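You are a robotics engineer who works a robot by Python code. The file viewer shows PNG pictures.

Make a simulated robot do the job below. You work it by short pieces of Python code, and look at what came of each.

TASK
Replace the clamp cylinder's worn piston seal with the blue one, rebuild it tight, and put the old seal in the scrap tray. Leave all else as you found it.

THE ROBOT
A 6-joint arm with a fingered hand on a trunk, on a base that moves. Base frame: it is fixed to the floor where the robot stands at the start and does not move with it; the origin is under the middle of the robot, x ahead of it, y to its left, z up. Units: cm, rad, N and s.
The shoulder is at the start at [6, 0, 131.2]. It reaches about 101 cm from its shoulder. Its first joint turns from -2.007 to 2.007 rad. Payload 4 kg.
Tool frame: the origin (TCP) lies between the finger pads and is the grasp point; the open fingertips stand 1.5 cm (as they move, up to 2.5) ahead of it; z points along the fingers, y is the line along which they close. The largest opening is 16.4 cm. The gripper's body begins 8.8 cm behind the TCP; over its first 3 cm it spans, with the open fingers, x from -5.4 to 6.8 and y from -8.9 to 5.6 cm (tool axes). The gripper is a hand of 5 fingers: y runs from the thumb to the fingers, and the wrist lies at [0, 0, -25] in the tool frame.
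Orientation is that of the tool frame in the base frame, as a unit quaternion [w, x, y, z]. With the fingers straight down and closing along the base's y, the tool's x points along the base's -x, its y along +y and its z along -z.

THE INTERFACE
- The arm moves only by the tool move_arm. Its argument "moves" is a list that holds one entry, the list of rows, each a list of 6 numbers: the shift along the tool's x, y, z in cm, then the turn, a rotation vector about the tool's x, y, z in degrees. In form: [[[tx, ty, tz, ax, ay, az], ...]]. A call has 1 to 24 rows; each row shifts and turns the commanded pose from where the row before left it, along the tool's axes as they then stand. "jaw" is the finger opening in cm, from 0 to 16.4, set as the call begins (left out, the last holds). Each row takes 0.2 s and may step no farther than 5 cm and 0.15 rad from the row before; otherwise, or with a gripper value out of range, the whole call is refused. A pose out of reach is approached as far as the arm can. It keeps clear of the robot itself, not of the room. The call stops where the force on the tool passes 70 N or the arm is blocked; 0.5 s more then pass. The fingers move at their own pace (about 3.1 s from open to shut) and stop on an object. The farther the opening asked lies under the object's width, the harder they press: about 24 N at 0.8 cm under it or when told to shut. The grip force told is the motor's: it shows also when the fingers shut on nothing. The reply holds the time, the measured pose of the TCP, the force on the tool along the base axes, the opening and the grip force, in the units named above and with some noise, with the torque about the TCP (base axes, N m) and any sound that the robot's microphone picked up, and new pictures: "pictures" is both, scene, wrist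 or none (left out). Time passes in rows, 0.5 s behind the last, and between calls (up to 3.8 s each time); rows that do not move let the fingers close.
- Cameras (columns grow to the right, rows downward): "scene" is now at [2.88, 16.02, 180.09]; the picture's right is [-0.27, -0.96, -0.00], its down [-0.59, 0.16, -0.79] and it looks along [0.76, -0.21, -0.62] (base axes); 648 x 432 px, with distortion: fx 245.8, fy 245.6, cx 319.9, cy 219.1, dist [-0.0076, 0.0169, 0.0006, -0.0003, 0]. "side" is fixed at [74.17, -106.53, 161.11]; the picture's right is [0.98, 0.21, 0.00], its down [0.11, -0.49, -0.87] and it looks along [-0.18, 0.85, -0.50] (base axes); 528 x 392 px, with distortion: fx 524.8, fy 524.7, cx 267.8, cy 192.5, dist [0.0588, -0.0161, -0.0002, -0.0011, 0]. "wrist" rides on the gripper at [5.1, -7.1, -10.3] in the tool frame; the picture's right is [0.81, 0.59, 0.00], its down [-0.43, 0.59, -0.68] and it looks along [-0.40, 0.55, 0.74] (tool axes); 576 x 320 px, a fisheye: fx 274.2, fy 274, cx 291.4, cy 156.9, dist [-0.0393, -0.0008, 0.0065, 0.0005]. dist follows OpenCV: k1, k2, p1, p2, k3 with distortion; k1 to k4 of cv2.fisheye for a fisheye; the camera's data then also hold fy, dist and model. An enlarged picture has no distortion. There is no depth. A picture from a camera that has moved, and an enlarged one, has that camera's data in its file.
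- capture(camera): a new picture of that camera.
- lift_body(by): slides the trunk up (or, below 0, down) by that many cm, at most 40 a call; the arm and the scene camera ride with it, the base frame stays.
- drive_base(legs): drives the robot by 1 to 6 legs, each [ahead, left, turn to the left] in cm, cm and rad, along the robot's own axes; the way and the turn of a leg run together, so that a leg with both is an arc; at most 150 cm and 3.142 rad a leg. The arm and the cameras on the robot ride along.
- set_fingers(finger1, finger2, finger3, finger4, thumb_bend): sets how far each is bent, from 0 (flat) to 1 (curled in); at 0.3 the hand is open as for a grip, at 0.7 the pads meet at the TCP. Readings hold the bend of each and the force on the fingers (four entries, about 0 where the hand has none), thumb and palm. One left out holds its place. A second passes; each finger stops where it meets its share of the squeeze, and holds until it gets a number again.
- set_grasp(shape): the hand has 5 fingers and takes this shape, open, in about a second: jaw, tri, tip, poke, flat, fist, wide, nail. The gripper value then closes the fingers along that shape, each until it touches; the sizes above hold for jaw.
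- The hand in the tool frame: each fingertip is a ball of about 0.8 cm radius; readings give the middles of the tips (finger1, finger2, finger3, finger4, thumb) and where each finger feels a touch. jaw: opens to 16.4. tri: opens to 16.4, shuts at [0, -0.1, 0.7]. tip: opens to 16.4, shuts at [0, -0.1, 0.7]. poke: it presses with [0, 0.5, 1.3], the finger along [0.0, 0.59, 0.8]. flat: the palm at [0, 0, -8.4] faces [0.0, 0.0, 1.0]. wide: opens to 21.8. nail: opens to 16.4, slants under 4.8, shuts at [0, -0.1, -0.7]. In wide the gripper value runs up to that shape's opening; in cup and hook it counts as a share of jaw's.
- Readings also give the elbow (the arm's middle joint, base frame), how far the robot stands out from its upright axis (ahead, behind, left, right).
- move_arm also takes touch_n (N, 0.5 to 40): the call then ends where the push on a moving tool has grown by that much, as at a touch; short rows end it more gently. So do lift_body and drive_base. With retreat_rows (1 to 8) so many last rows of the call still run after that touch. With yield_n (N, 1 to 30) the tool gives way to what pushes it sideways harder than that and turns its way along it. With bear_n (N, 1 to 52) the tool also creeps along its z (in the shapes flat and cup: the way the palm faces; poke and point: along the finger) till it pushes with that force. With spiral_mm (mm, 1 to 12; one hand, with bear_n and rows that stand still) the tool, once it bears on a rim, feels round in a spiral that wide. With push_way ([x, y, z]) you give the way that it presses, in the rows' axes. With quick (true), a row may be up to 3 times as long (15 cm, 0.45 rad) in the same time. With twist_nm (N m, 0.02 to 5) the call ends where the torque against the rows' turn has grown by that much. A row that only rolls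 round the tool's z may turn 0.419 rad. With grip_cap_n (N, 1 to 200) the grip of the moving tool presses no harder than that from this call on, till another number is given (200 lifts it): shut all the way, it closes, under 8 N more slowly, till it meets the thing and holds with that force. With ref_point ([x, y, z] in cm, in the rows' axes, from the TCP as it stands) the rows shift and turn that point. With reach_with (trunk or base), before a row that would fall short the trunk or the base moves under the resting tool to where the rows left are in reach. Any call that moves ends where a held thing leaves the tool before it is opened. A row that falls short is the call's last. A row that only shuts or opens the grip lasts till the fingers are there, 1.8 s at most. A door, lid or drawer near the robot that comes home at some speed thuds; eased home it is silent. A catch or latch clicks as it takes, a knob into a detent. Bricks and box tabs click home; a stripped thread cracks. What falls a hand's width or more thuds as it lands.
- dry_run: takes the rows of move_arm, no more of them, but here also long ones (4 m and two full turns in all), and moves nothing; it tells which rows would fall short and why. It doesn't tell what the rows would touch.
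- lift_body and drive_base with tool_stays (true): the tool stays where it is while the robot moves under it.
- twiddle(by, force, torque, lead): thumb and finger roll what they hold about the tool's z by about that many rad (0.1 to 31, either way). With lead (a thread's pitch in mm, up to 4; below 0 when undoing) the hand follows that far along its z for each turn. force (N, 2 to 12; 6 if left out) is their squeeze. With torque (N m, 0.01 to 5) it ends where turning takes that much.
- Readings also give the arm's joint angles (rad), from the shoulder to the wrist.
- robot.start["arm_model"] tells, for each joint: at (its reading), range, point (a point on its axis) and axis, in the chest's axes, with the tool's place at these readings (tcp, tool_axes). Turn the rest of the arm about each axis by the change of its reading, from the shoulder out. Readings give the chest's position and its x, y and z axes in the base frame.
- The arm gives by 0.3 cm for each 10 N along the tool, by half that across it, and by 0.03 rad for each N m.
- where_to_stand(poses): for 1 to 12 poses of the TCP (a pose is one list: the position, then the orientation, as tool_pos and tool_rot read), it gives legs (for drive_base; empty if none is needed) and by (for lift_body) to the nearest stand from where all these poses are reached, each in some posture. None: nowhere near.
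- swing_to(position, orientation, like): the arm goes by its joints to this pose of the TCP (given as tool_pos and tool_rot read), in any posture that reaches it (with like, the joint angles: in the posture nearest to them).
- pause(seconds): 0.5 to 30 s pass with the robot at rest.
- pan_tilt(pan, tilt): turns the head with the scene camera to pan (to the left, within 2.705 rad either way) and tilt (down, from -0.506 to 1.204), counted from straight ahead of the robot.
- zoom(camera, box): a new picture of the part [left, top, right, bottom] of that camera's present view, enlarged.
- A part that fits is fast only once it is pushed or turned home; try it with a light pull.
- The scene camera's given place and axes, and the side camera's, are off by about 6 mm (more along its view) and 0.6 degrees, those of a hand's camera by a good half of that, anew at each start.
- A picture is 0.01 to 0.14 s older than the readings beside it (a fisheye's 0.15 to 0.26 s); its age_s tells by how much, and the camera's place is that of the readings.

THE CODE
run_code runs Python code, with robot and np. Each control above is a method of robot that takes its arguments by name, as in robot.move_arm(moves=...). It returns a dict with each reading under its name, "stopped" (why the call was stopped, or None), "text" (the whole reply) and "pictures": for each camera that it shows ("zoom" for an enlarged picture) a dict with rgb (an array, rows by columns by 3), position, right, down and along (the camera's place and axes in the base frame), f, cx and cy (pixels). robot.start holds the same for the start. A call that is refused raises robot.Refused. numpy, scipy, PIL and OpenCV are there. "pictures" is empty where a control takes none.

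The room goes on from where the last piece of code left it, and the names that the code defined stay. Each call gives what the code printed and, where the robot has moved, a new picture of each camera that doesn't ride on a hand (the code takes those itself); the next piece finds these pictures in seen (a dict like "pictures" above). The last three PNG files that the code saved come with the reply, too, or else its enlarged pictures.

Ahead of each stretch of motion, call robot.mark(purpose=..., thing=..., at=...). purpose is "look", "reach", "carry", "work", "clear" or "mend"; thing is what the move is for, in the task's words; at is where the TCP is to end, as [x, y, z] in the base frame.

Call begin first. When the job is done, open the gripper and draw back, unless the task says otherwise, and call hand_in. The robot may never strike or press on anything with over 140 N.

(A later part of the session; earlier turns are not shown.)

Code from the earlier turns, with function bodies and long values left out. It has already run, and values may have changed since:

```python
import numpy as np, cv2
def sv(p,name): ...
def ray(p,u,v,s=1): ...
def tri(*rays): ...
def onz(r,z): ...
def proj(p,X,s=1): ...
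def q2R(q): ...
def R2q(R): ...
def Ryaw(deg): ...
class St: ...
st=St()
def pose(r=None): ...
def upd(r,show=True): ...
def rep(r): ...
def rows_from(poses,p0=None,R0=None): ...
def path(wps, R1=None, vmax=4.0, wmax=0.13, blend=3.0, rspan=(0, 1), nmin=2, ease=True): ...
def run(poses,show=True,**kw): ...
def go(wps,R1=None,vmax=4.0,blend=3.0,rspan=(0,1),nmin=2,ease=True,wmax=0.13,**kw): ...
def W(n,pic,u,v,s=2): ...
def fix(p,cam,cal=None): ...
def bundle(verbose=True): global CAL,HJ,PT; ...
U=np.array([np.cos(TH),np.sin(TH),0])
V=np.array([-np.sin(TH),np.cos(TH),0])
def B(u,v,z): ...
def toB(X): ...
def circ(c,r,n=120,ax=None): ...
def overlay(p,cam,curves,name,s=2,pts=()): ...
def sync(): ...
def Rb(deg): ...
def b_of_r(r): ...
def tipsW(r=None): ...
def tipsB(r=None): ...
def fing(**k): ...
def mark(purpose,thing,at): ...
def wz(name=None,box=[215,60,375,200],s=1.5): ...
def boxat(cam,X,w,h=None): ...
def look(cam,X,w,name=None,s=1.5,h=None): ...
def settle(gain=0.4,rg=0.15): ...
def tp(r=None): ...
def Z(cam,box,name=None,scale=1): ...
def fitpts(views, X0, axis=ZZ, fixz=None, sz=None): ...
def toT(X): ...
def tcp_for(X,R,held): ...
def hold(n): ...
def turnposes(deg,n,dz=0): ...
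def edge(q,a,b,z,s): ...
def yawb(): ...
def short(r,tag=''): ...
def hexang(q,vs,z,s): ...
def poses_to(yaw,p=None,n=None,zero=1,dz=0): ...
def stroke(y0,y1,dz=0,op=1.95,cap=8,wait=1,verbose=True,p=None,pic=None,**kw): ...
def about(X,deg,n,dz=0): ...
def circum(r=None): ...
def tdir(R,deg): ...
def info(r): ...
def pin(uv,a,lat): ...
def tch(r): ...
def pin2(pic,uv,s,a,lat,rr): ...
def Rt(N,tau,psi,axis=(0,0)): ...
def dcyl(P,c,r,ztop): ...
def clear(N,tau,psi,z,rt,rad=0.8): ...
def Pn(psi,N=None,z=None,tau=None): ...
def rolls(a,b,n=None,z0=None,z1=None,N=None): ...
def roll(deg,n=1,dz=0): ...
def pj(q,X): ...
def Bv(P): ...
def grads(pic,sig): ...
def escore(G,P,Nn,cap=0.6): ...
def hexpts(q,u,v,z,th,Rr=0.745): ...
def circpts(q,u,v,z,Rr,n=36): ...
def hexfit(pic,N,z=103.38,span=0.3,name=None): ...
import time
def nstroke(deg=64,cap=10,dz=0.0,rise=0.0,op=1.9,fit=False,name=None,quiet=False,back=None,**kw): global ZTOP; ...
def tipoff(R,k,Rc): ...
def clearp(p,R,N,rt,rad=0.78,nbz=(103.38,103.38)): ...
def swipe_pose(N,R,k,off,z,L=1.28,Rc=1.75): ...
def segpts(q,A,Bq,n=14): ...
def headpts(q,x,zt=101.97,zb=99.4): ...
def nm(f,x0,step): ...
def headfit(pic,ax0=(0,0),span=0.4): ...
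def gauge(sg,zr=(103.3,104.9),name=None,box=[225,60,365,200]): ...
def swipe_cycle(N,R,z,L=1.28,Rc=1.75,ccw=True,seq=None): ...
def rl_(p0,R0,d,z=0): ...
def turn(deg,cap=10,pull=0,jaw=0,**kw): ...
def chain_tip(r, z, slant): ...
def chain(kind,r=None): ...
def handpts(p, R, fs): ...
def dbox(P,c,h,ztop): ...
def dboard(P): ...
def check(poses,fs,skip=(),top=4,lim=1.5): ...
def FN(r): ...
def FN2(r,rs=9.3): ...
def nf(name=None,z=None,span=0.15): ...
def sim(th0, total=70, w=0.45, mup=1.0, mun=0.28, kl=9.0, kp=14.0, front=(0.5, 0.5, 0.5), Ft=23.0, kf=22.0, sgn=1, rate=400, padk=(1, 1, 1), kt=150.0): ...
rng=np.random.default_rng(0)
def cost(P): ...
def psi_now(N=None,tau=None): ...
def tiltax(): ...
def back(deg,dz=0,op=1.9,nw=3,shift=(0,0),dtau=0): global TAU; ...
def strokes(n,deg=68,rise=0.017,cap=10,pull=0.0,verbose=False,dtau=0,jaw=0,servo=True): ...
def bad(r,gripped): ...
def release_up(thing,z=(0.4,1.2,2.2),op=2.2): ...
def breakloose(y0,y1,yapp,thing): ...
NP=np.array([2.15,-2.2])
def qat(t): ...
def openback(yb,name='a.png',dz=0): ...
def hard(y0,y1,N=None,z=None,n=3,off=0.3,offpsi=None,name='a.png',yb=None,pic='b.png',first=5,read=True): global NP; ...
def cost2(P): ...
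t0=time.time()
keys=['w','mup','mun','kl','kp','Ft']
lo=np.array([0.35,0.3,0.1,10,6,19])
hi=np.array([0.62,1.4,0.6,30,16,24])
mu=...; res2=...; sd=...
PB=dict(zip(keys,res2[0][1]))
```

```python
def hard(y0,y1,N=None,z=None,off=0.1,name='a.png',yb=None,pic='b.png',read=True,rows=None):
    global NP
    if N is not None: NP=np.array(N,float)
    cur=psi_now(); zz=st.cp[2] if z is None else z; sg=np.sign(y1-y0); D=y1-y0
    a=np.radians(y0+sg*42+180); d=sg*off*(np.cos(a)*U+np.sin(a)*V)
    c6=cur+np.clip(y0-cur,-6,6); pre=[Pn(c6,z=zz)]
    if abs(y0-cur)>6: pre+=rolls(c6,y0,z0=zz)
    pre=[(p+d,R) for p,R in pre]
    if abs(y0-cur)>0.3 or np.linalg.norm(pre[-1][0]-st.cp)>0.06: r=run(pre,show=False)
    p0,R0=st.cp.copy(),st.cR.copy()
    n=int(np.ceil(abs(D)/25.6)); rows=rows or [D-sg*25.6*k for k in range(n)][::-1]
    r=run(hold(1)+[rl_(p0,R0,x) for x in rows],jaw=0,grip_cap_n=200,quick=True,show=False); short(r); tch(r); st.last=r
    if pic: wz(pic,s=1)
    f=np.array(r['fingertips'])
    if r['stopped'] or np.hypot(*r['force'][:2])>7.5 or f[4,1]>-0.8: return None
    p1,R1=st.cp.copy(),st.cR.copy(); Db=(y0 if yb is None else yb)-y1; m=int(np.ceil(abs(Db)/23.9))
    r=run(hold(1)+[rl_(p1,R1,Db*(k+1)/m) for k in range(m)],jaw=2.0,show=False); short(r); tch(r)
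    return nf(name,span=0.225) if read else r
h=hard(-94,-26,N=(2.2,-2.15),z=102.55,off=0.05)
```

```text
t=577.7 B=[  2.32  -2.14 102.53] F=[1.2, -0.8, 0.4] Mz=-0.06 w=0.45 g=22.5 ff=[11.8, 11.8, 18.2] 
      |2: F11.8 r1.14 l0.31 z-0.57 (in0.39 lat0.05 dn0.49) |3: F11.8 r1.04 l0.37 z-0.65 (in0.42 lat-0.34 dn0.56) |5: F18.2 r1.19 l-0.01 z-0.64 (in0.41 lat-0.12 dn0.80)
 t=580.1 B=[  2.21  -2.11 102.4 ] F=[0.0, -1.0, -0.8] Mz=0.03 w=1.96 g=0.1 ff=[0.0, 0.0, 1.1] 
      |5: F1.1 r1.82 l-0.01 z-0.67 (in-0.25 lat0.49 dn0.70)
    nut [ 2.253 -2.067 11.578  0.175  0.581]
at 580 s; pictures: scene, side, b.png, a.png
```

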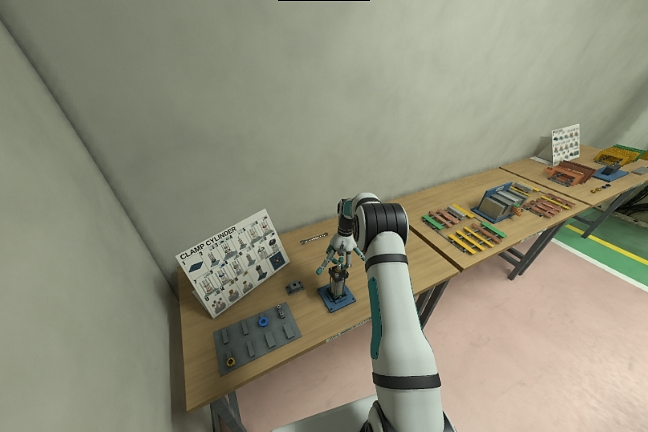

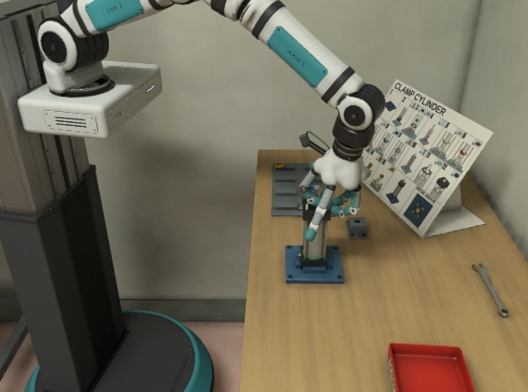

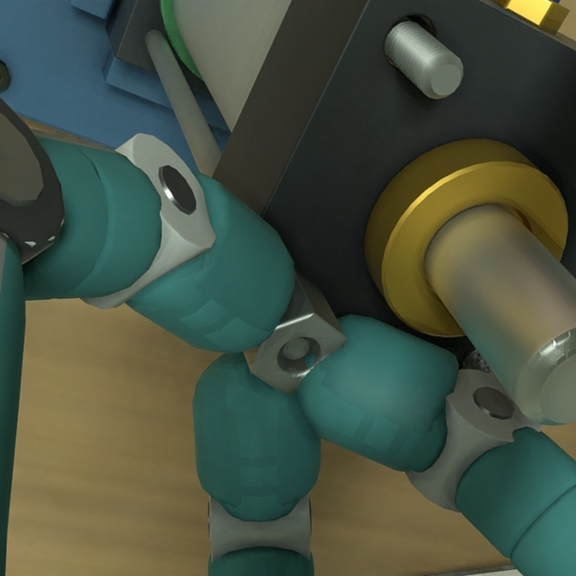

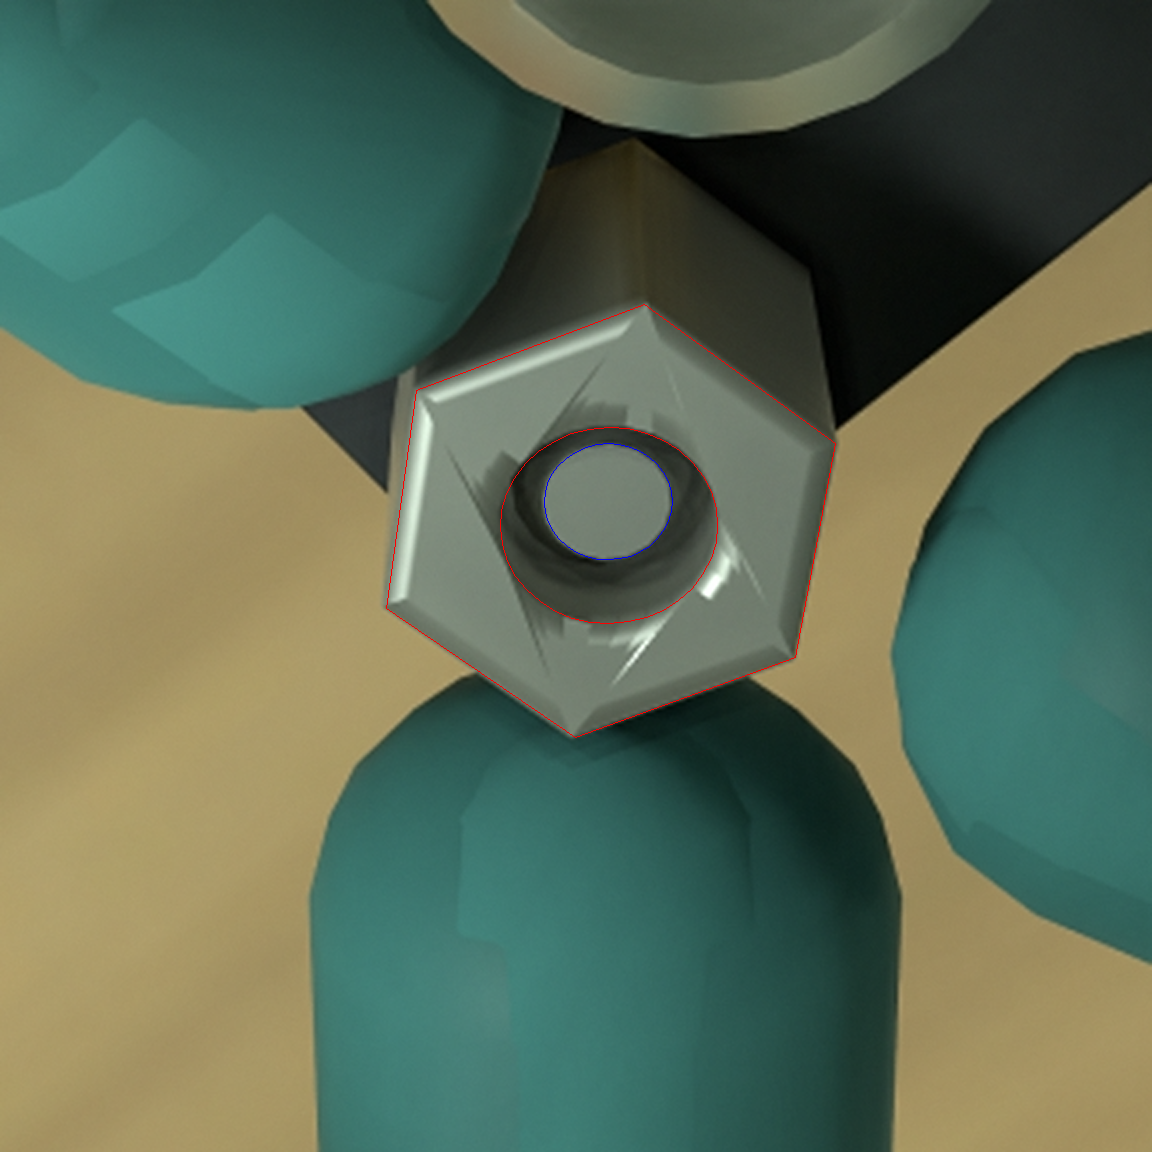

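```python
def slowpass(y0,yal,y1,N=None,z=None,off=0.1,steps=(-3,1,4,8),sg=1):
    global NP
    if N is not None: NP=np.array(N,float)
    cur=psi_now(); zz=st.cp[2] if z is None else z
    a=np.radians(yal+180); d=sg*off*(np.cos(a)*U+np.sin(a)*V)
    c6=cur+np.clip(y0-cur,-6,6); pre=[Pn(c6,z=zz)]
    if abs(y0-cur)>6: pre+=rolls(c6,y0,z0=zz)
    r=run([(p+d,R) for p,R in pre],show=False)
    p0,R0=st.cp.copy(),st.cR.copy(); A=yal-y0
    r=run(hold(1)+[rl_(p0,R0,(A+sg*steps[0])*k/3) for k in (1,2,3)],jaw=0,grip_cap_n=200,show=False); short(r,str(steps[0])); tch(r)
    for s_ in steps[1:]:
        r=run([rl_(p0,R0,A+sg*s_)],show=False); short(r,str(s_)); tch(r)
    return r
r=slowpass(-90,-49.5,-26,N=(2.2,-2.1),z=102.62,off=0.12); wz('b.png',s=1.5)
```

```text
-3 t=582.6 B=[  2.19  -1.86 102.62] F=[-1.3, -1.0, 0.3] Mz=-0.06 w=0.81 g=19.1 ff=[9.0, 8.8, 14.7] 
      |2: F9.0 r1.18 l0.13 z-0.81 (in0.60 lat-0.05 dn0.66) |3: F8.8 r1.24 l0.15 z-0.78 (in0.42 lat-0.12 dn0.72) |5: F14.7 r1.31 l0.04 z-0.73 (in0.51 lat0.14 dn0.79)
1 t=583.3 B=[  2.23  -1.89 102.61] F=[-0.2, -0.9, 0.0] Mz=-0.05 w=0.8 g=23.8 ff=[11.8, 11.8, 19.5] 
      |2: F11.8 r1.18 l0.13 z-0.81 (in0.64 lat0.05 dn0.78) |3: F11.8 r1.24 l0.15 z-0.78 (in0.61 lat-0.00 dn0.64) |5: F19.5 r1.19 l0.01 z-0.64 (in0.37 lat0.18 dn0.62)
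4 t=583.8 B=[  2.22  -1.9  102.61] F=[0.8, -0.3, 0.1] Mz=-0.16 w=0.79 g=23.7 ff=[12.8, 12.6, 20.3] 
      |2: F12.8 r1.18 l0.13 z-0.81 (in0.52 lat-0.03 dn0.75) |3: F12.6 r1.24 l0.15 z-0.78 (in0.52 lat-0.05 dn0.68) |5: F20.3 r1.19 l0.01 z-0.64 (in0.37 lat-0.43 dn0.63)
8 t=584.3 B=[  2.18  -1.9  102.64] F=[-1.0, -1.7, 0.8] Mz=-0.19 w=0.77 g=24.4 ff=[12.0, 15.0, 23.8] 
      |2: F12.0 r1.11 l0.24 z-0.72 (in0.52 lat-0.00 dn0.44) |3: F15.0 r1.26 l0.07 z-0.73 (in0.54 lat-0.03 dn0.75) |5: F23.8 r1.19 l0.01 z-0.64 (in0.39 lat-0.33 dn0.68)
at 584 s; pictures: scene, side, b.png
```

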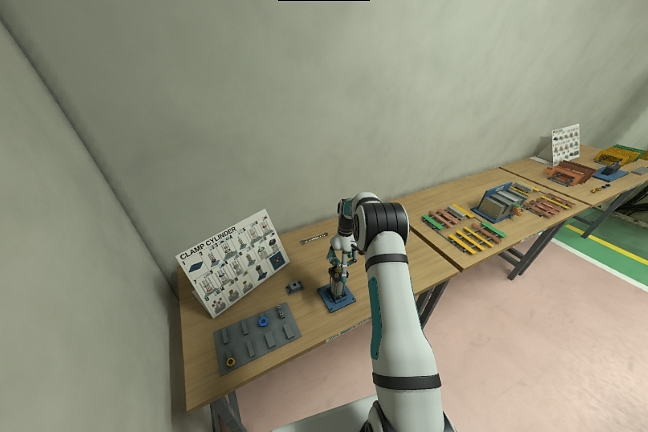

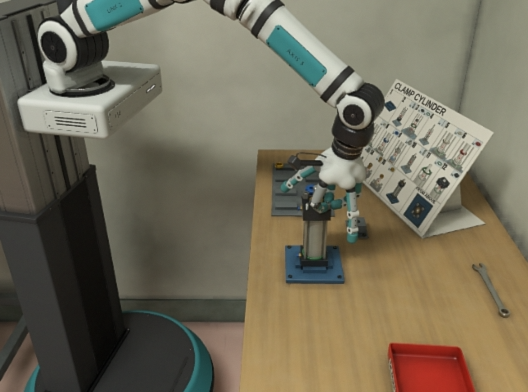

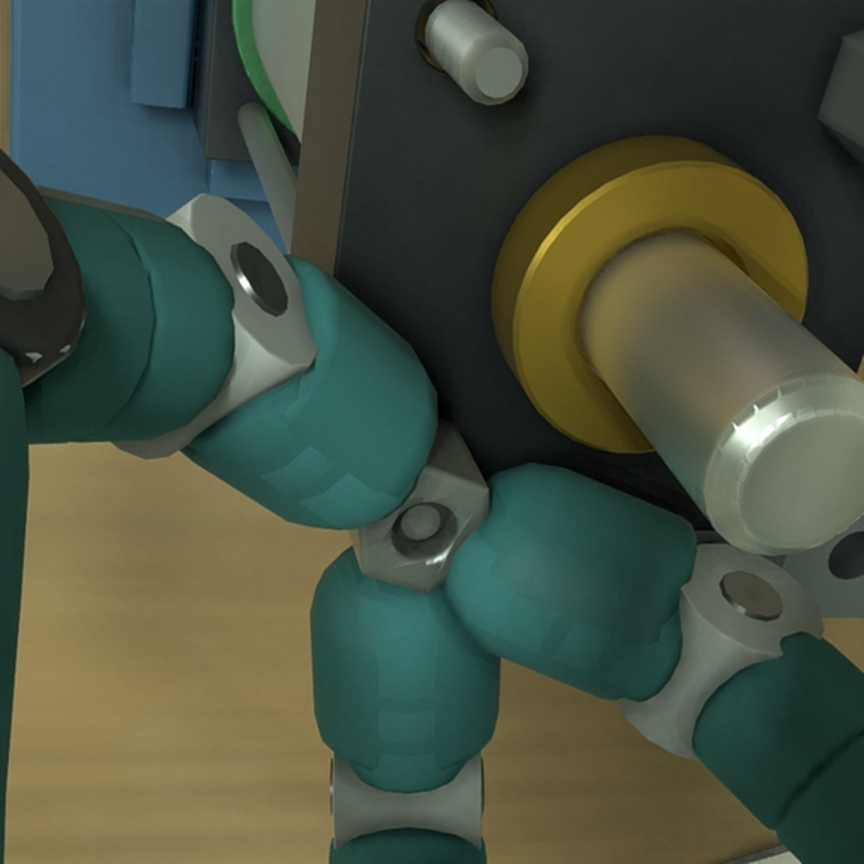

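```python
for d in (4,5,7):
    r=run(roll(d,2),show=False); short(r,str(round(psi_now()))); tch(r)
wz('b.png',s=1.5)
```

```text
-38 t=584.9 B=[  2.13  -1.9  102.71] F=[-0.4, -2.1, -0.5] Mz=-0.18 w=0.71 g=24.0 ff=[13.8, 13.2, 22.7] 
      |2: F13.8 r1.19 l0.11 z-0.66 (in0.55 lat0.06 dn0.38) |3: F13.2 r1.26 l0.07 z-0.73 (in0.56 lat0.01 dn0.70) |5: F22.7 r1.19 l0.01 z-0.64 (in0.35 lat-0.27 dn0.60)
-32 t=585.7 B=[  2.08  -1.91 102.69] F=[-2.5, -3.2, 0.3] Mz=-0.1 w=0.64 g=23.7 ff=[12.0, 9.3, 23.3] 
      |2: F12.0 r1.15 l-0.19 z-0.75 (in0.31 lat0.11 dn0.13) |3: F9.3 r1.17 l-0.59 z-0.75 (in0.54 lat0.27 dn0.66) |5: F23.3 r1.19 l0.01 z-0.64 (in0.47 lat-0.35 dn0.64)
-25 t=586.6 B=[  2.26  -1.91 102.57] F=[-2.4, -2.1, 0.8] Mz=-0.09 w=0.66 g=24.4 ff=[12.9, 13.0, 25.4] 
      |2: F12.9 r1.09 l-0.10 z-0.62 (in0.39 lat0.05 dn-0.11) |3: F13.0 r1.18 l-0.60 z-0.71 (in0.41 lat0.44 dn0.57) |5: F25.4 r1.19 l0.01 z-0.64 (in0.37 lat-0.37 dn0.74)
at 587 s; pictures: scene, side, b.png
```

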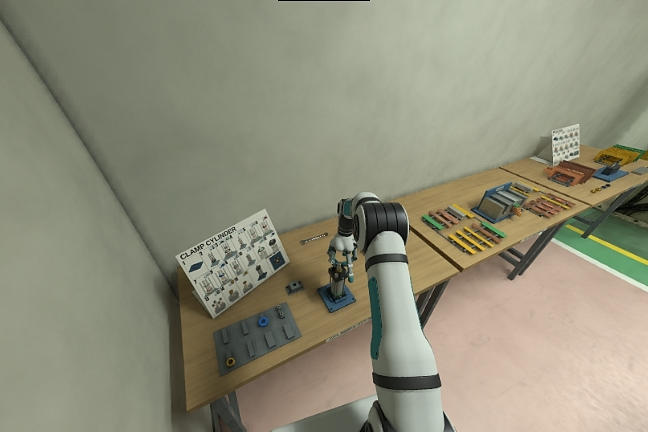

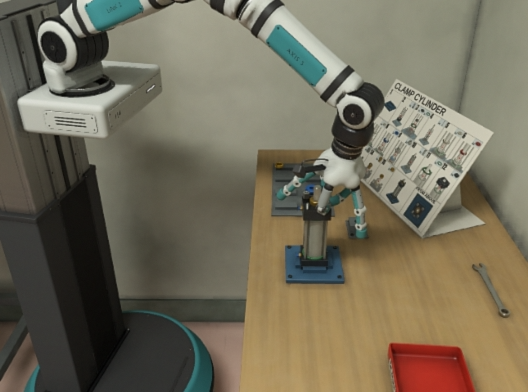

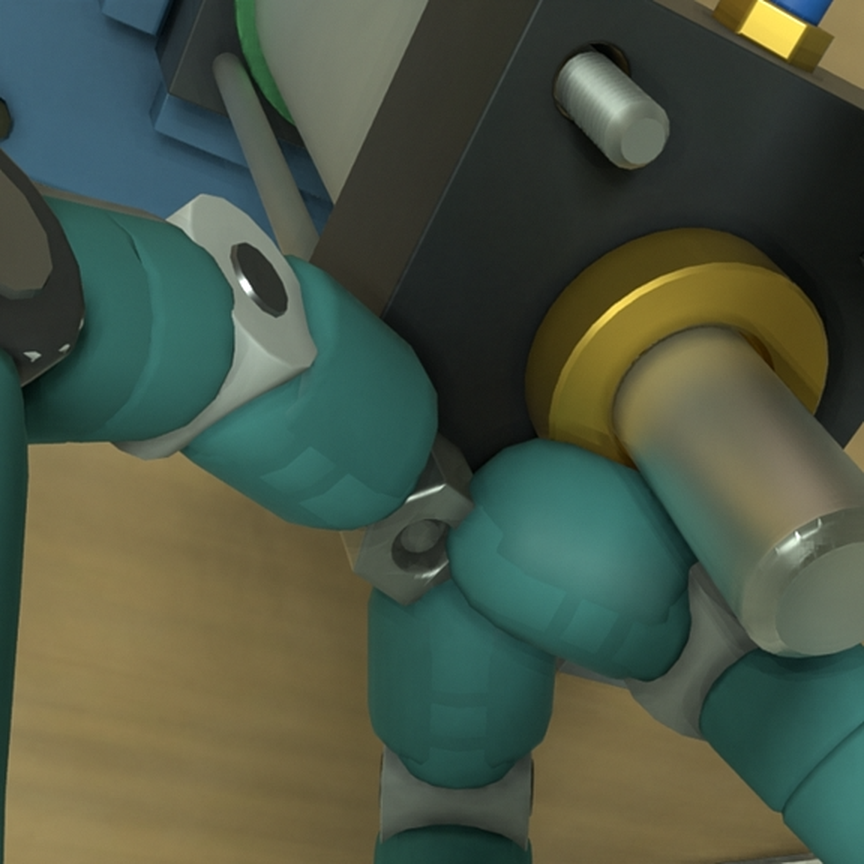

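```python
h=openback(-90)
```

```text
t=588.7 B=[  2.26  -1.88 102.59] F=[0.6, -0.2, -0.9] Mz=0.0 w=1.97 g=0.0 ff=[0.0, 0.0, 0.0] 
    nut [ 1.923 -2.022 10.462  0.18   0.576]
at 589 s; pictures: scene, side, a.png
```

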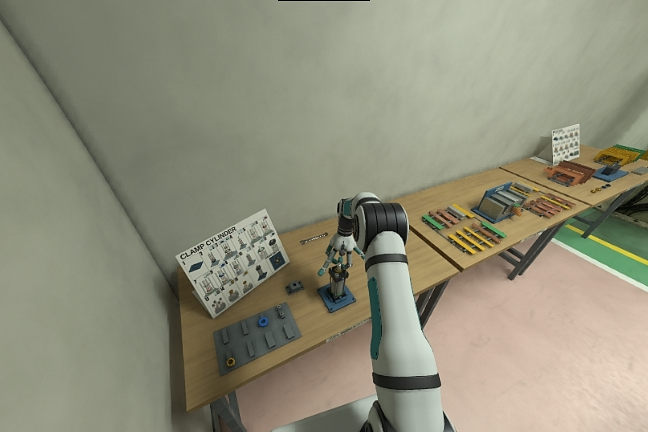

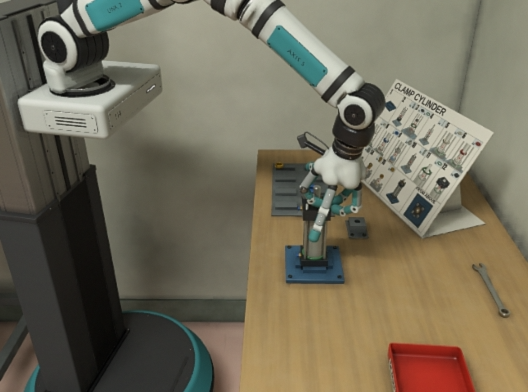

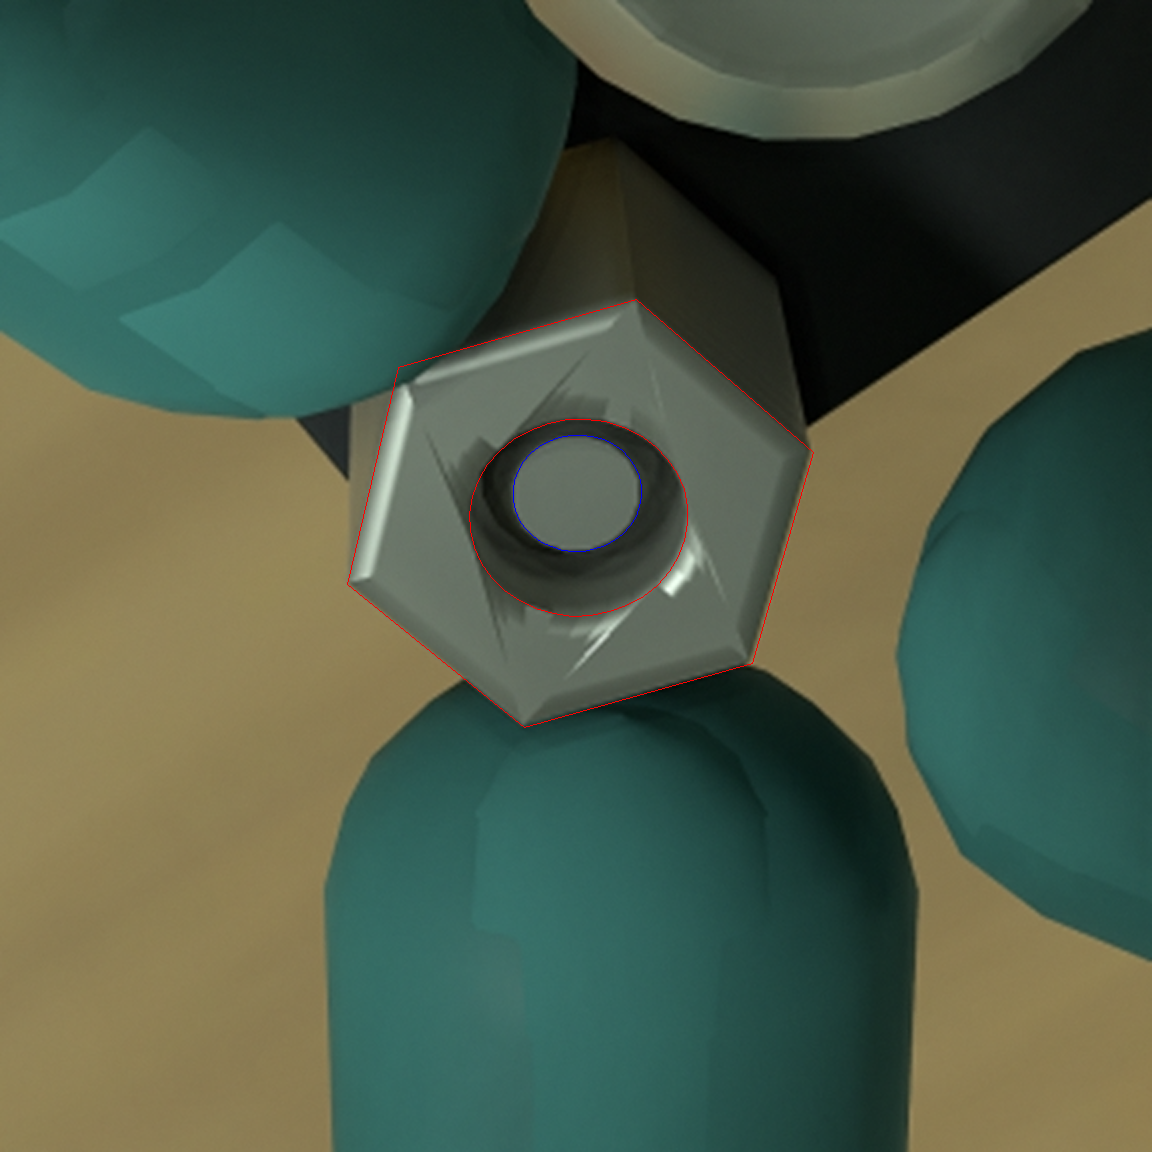

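```python
def grip_full():
    r=run(hold(1),jaw=0,grip_cap_n=200,show=False)
    for k in range(3):
        if r['grasp_force']>23: break
        r=upd(robot.pause(seconds=0.5),False)
    short(r,'grip'); tch(r); return r
st.cp0=st.cp.copy()
r=run([(st.cp-0.08*V+0.02*U,st.cR)],show=False)
r=grip_full(); p0,R0=st.cp.copy(),st.cR.copy(); A=40.5
r=run([rl_(p0,R0,(A-1)*k/4) for k in (1,2,3,4)],show=False); short(r,'-1'); tch(r)
for s_ in (3,6,9):
    r=run([rl_(p0,R0,A+s_)],show=False); short(r,str(s_)); tch(r)
wz('b.png',s=1.5)
```

```text
grip t=590.7 B=[  2.17  -1.9  102.51] F=[-0.9, 0.7, 0.1] Mz=-0.01 w=0.93 g=23.6 ff=[10.5, 15.8, 21.8] 
      |2: F10.5 r1.13 l0.01 z-0.84 (in0.50 lat0.11 dn0.40) |3: F15.8 r1.39 l0.03 z-0.75 (in0.51 lat0.25 dn0.76) |5: F21.8 r1.42 l0.05 z-0.73 (in0.57 lat-0.13 dn-0.02)
-1 t=592.0 B=[  2.2   -1.94 102.52] F=[1.6, 1.0, 0.0] Mz=-0.13 w=0.87 g=24.3 ff=[14.2, 13.9, 19.0] 
      |2: F14.2 r1.16 l0.22 z-0.72 (in0.49 lat-0.22 dn0.55) |3: F13.9 r1.25 l0.30 z-0.76 (in0.50 lat-0.31 dn0.61) |5: F19.0 r1.21 l-0.04 z-0.78 (in0.45 lat0.12 dn0.29)
3 t=592.6 B=[  2.21  -1.96 102.53] F=[2.0, -0.2, 0.0] Mz=-0.16 w=0.85 g=24.1 ff=[13.9, 13.7, 20.3] 
      |2: F13.9 r1.20 l0.29 z-0.56 (in0.51 lat-0.23 dn0.21) |3: F13.7 r1.14 l0.22 z-0.80 (in0.41 lat-0.23 dn0.61) |5: F20.3 r1.21 l-0.04 z-0.78 (in0.63 lat-0.02 dn0.17)
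6 t=593.0 B=[  2.17  -1.97 102.54] F=[2.5, 0.2, 0.6] Mz=-0.2 w=0.85 g=23.8 ff=[14.8, 14.5, 21.2] 
      |2: F14.8 r1.20 l0.29 z-0.56 (in0.51 lat-0.22 dn0.23) |3: F14.5 r1.14 l0.22 z-0.80 (in0.45 lat-0.16 dn0.71) |5: F21.2 r1.21 l-0.04 z-0.78 (in0.48 lat-0.15 dn0.22)
9 t=593.5 B=[  2.21  -1.97 102.54] F=[3.1, -1.2, 0.3] Mz=-0.21 w=0.85 g=24.4 ff=[16.9, 14.7, 22.7] 
      |2: F16.9 r1.20 l0.29 z-0.56 (in0.46 lat-0.25 dn0.14) |3: F14.7 r1.29 l0.14 z-0.81 (in0.59 lat-0.18 dn0.62) |5: F22.7 r1.33 l0.05 z-0.72 (in0.42 lat-0.18 dn0.34)
at 594 s; pictures: scene, side, b.png
```

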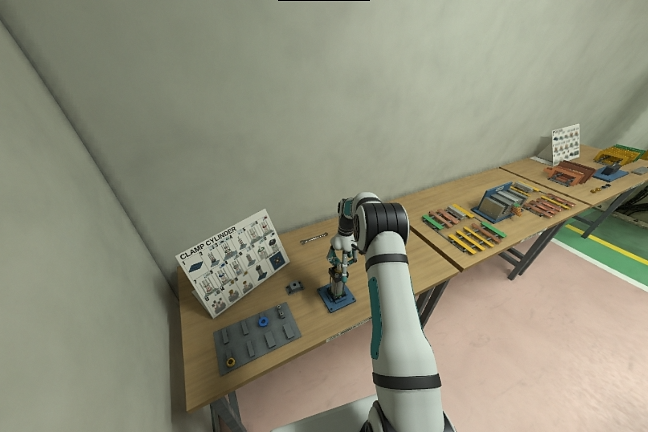

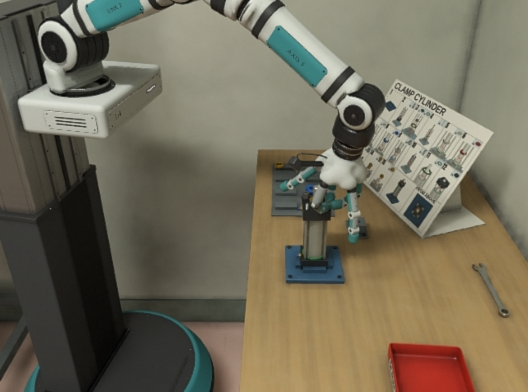

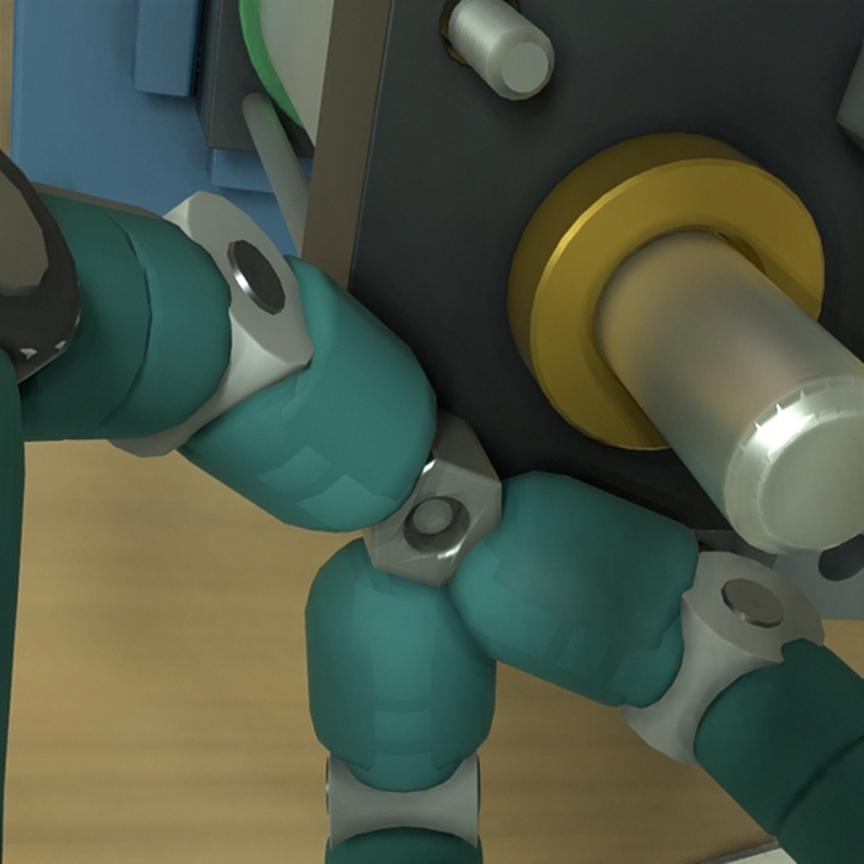

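```python
for s_ in ((12,15),(20,25)):
    r=run([rl_(p0,R0,A+x) for x in s_],show=False); short(r,str(s_)); tch(r)
wz('b.png',s=1.5)
h=openback(-95)
```

```text
(12, 15) t=594.4 B=[  2.2   -1.98 102.56] F=[2.3, -2.2, -0.1] Mz=-0.23 w=0.85 g=24.0 ff=[19.9, 13.0, 22.8] 
      |2: F19.9 r1.20 l0.29 z-0.56 (in0.47 lat-0.29 dn0.01) |3: F13.0 r1.13 l0.06 z-0.69 (in0.44 lat-0.16 dn0.36) |5: F22.8 r1.33 l0.05 z-0.72 (in0.53 lat-0.14 dn0.50)
(20, 25) t=595.3 B=[  2.2   -2.1  102.65] F=[1.5, -0.3, 0.3] Mz=-0.07 w=0.84 g=24.0 ff=[20.2, 10.2, 25.2] 
      |2: F20.2 r1.18 l0.16 z-0.70 (in0.28 lat-0.18 dn0.01) |3: F10.2 r0.98 l-0.01 z-0.90 (in0.40 lat-0.13 dn0.44) |5: F25.2 r1.39 l-0.02 z-0.66 (in0.43 lat0.25 dn0.56)
 t=597.4 B=[  2.26  -2.05 102.61] F=[0.4, 0.0, -0.2] Mz=0.0 w=2.07 g=0.0 ff=[0.0, 0.0, 0.0] 
    nut [ 2.231 -2.082 11.289  0.18   0.566]
at 597 s; pictures: scene, side, b.png, a.png
```

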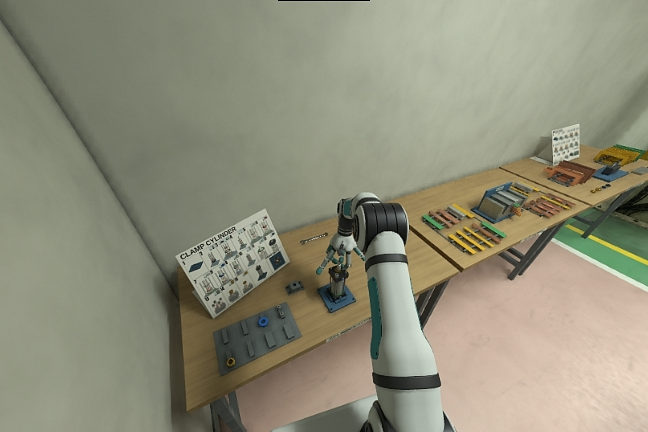

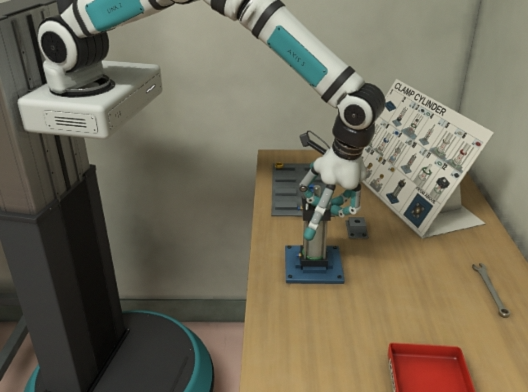

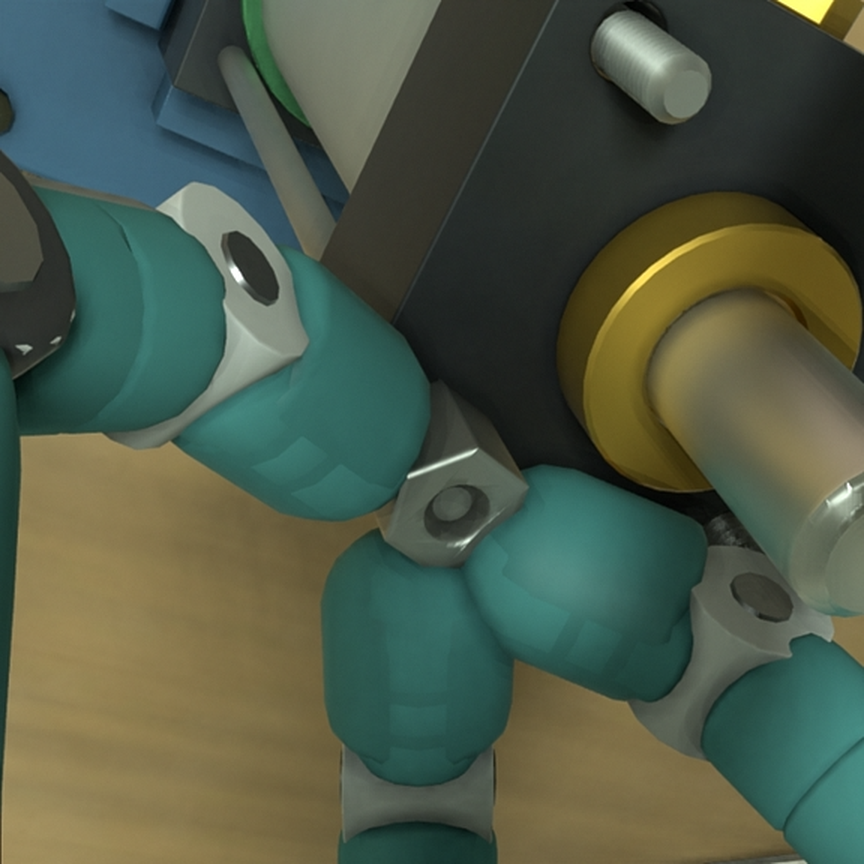

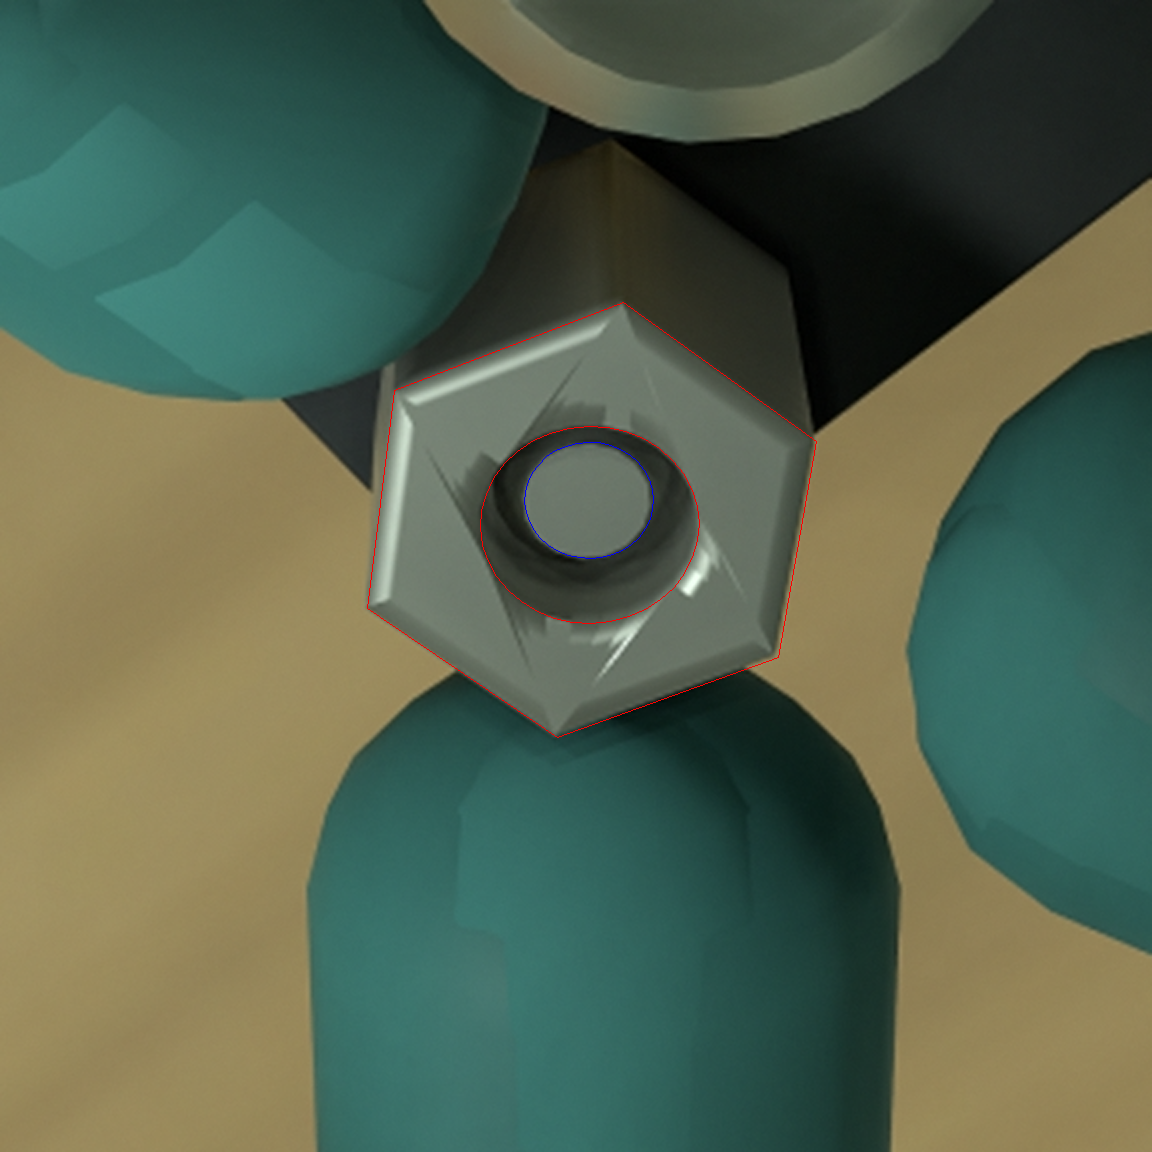

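```python
def peakpass(A,steps=(4,8,11,13,15,17),D=68,sg=1):
    r=grip_full(); p0,R0=st.cp.copy(),st.cR.copy()
    r=run([rl_(p0,R0,sg*A*k/4) for k in (1,2,3,4)],show=False); short(r,'0'); out=[]
    for s_ in steps:
        if A+s_>D: break
        r=run([rl_(p0,R0,sg*(A+s_))],show=False); short(r,str(s_)); tch(r); out.append(r['moment'][2])
    return r,p0,R0
r,p0,R0=peakpass(46.5); wz('b.png',s=1.5)
```

```text
grip t=600.0 B=[  2.3  -2.  102.6] F=[-0.1, -0.2, -0.1] Mz=0.01 w=1.01 g=17.3 ff=[7.3, 11.3, 13.7] 
      |2: F7.3 r1.15 l-0.07 z-0.78 (in0.61 lat0.30 dn0.37) |3: F11.3 r1.34 l0.02 z-0.67 (in0.50 lat0.33 dn0.70) |5: F13.7 r1.41 l-0.02 z-0.74 (in0.51 lat-0.07 dn-0.17)
0 t=601.3 B=[  2.32  -1.95 102.58] F=[1.9, 0.5, -0.5] Mz=-0.08 w=0.93 g=24.1 ff=[12.9, 11.9, 17.3] 
4 t=602.0 B=[  2.32  -1.94 102.58] F=[1.0, 1.3, -0.6] Mz=-0.18 w=0.93 g=24.0 ff=[14.0, 12.5, 19.7] 
      |2: F14.0 r1.14 l0.23 z-0.75 (in0.56 lat-0.20 dn0.53) |3: F12.5 r1.15 l0.27 z-0.83 (in0.50 lat-0.25 dn0.66) |5: F19.7 r1.29 l-0.07 z-0.88 (in0.53 lat-0.01 dn0.40)
8 t=602.6 B=[  2.22  -1.95 102.5 ] F=[1.5, 1.2, 0.4] Mz=-0.2 w=0.93 g=24.4 ff=[15.4, 13.9, 20.9] 
      |2: F15.4 r1.24 l0.34 z-0.76 (in0.51 lat-0.34 dn0.51) |3: F13.9 r1.25 l0.12 z-0.78 (in0.64 lat-0.14 dn0.65) |5: F20.9 r1.29 l-0.07 z-0.88 (in0.46 lat-0.17 dn0.56)
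11 t=603.3 B=[  2.23  -1.95 102.5 ] F=[2.5, 0.0, 1.0] Mz=-0.2 w=0.93 g=23.9 ff=[17.1, 13.0, 22.7] 
      |2: F17.1 r1.16 l0.32 z-0.82 (in0.49 lat-0.27 dn0.47) |3: F13.0 r1.25 l0.12 z-0.78 (in0.61 lat-0.11 dn0.56) |5: F22.7 r1.29 l-0.07 z-0.88 (in0.53 lat-0.13 dn0.46)
13 t=604.0 B=[  2.25  -1.96 102.5 ] F=[2.8, -1.1, 0.8] Mz=-0.21 w=0.94 g=24.2 ff=[18.8, 13.1, 23.1] 
      |2: F18.8 r1.14 l0.25 z-0.73 (in0.42 lat-0.31 dn0.22) |3: F13.1 r1.25 l0.12 z-0.78 (in0.66 lat-0.08 dn0.60) |5: F23.1 r1.29 l-0.07 z-0.88 (in0.45 lat-0.01 dn0.44)
15 t=604.7 B=[  2.21  -2.   102.54] F=[2.7, -1.1, 0.1] Mz=-0.18 w=0.93 g=24.1 ff=[21.0, 10.1, 23.5] 
      |2: F21.0 r1.22 l0.17 z-0.74 (in0.40 lat-0.20 dn0.10) |3: F10.1 r1.04 l-0.13 z-0.76 (in0.54 lat-0.06 dn0.50) |5: F23.5 r1.33 l-0.05 z-0.76 (in0.43 lat0.05 dn0.51)
17 t=605.4 B=[  2.26  -2.   102.53] F=[2.4, -0.9, 0.5] Mz=-0.13 w=0.93 g=23.9 ff=[21.7, 8.6, 24.3] 
      |2: F21.7 r1.22 l0.17 z-0.74 (in0.39 lat-0.17 dn0.10) |3: F8.6 r1.04 l-0.13 z-0.76 (in0.51 lat0.03 dn0.40) |5: F24.3 r1.33 l-0.05 z-0.76 (in0.42 lat0.07 dn0.54)
at 605 s; pictures: scene, side, b.png
```

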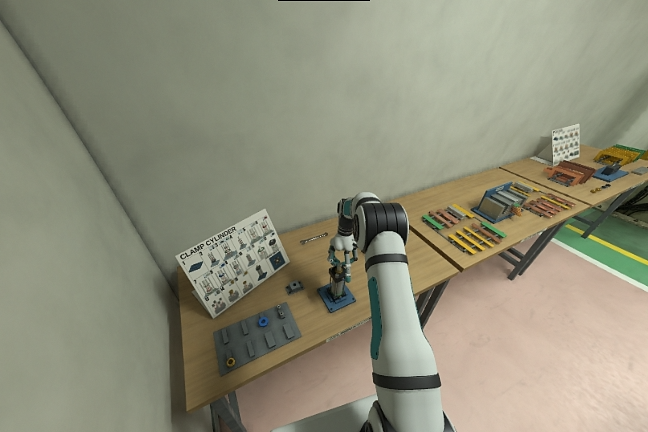

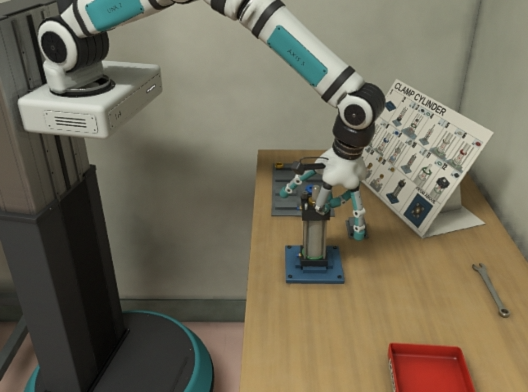

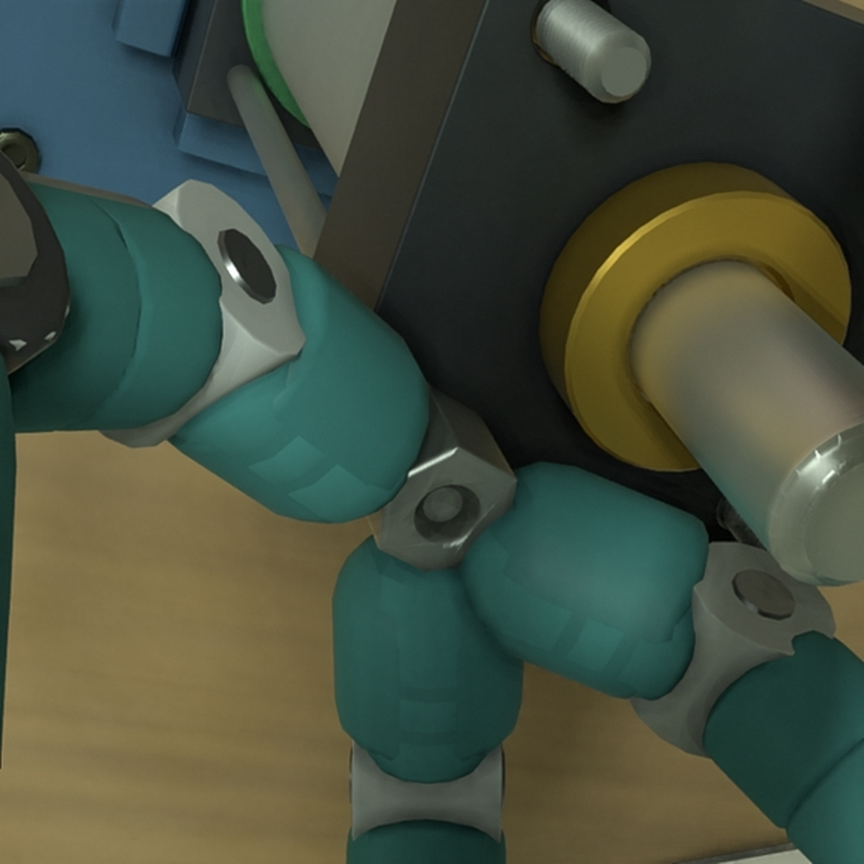

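```python
h=openback(-92)
def relhex(z=103.39):
    pic=Z('wrist',[225,60,365,200],None,1); x,sc=headfit(pic); c=Z('wrist',[255,115,325,185],None,1); h=hexfit(c,NP,z,span=0.225)
    print('   hex rel. head',round(h[2]-np.degrees(x[2]*0.3),1),'head',x.round(2),round(sc,2),'nut',h); return h[2]-np.degrees(x[2]*0.3)
relhex()
```

```text
t=607.5 B=[  2.24  -1.94 102.5 ] F=[0.2, -0.4, 0.1] Mz=0.0 w=2.05 g=0.1 ff=[0.1, 0.1, 0.0] 
    nut [ 2.232 -2.039 12.529  0.17   0.568]
   hex rel. head 13.1 head [ 0.08  0.18 -0.03] 0.1 nut [ 2.232 -2.04  12.478  0.17   0.566]
at 607 s; pictures: scene, side, a.png
```

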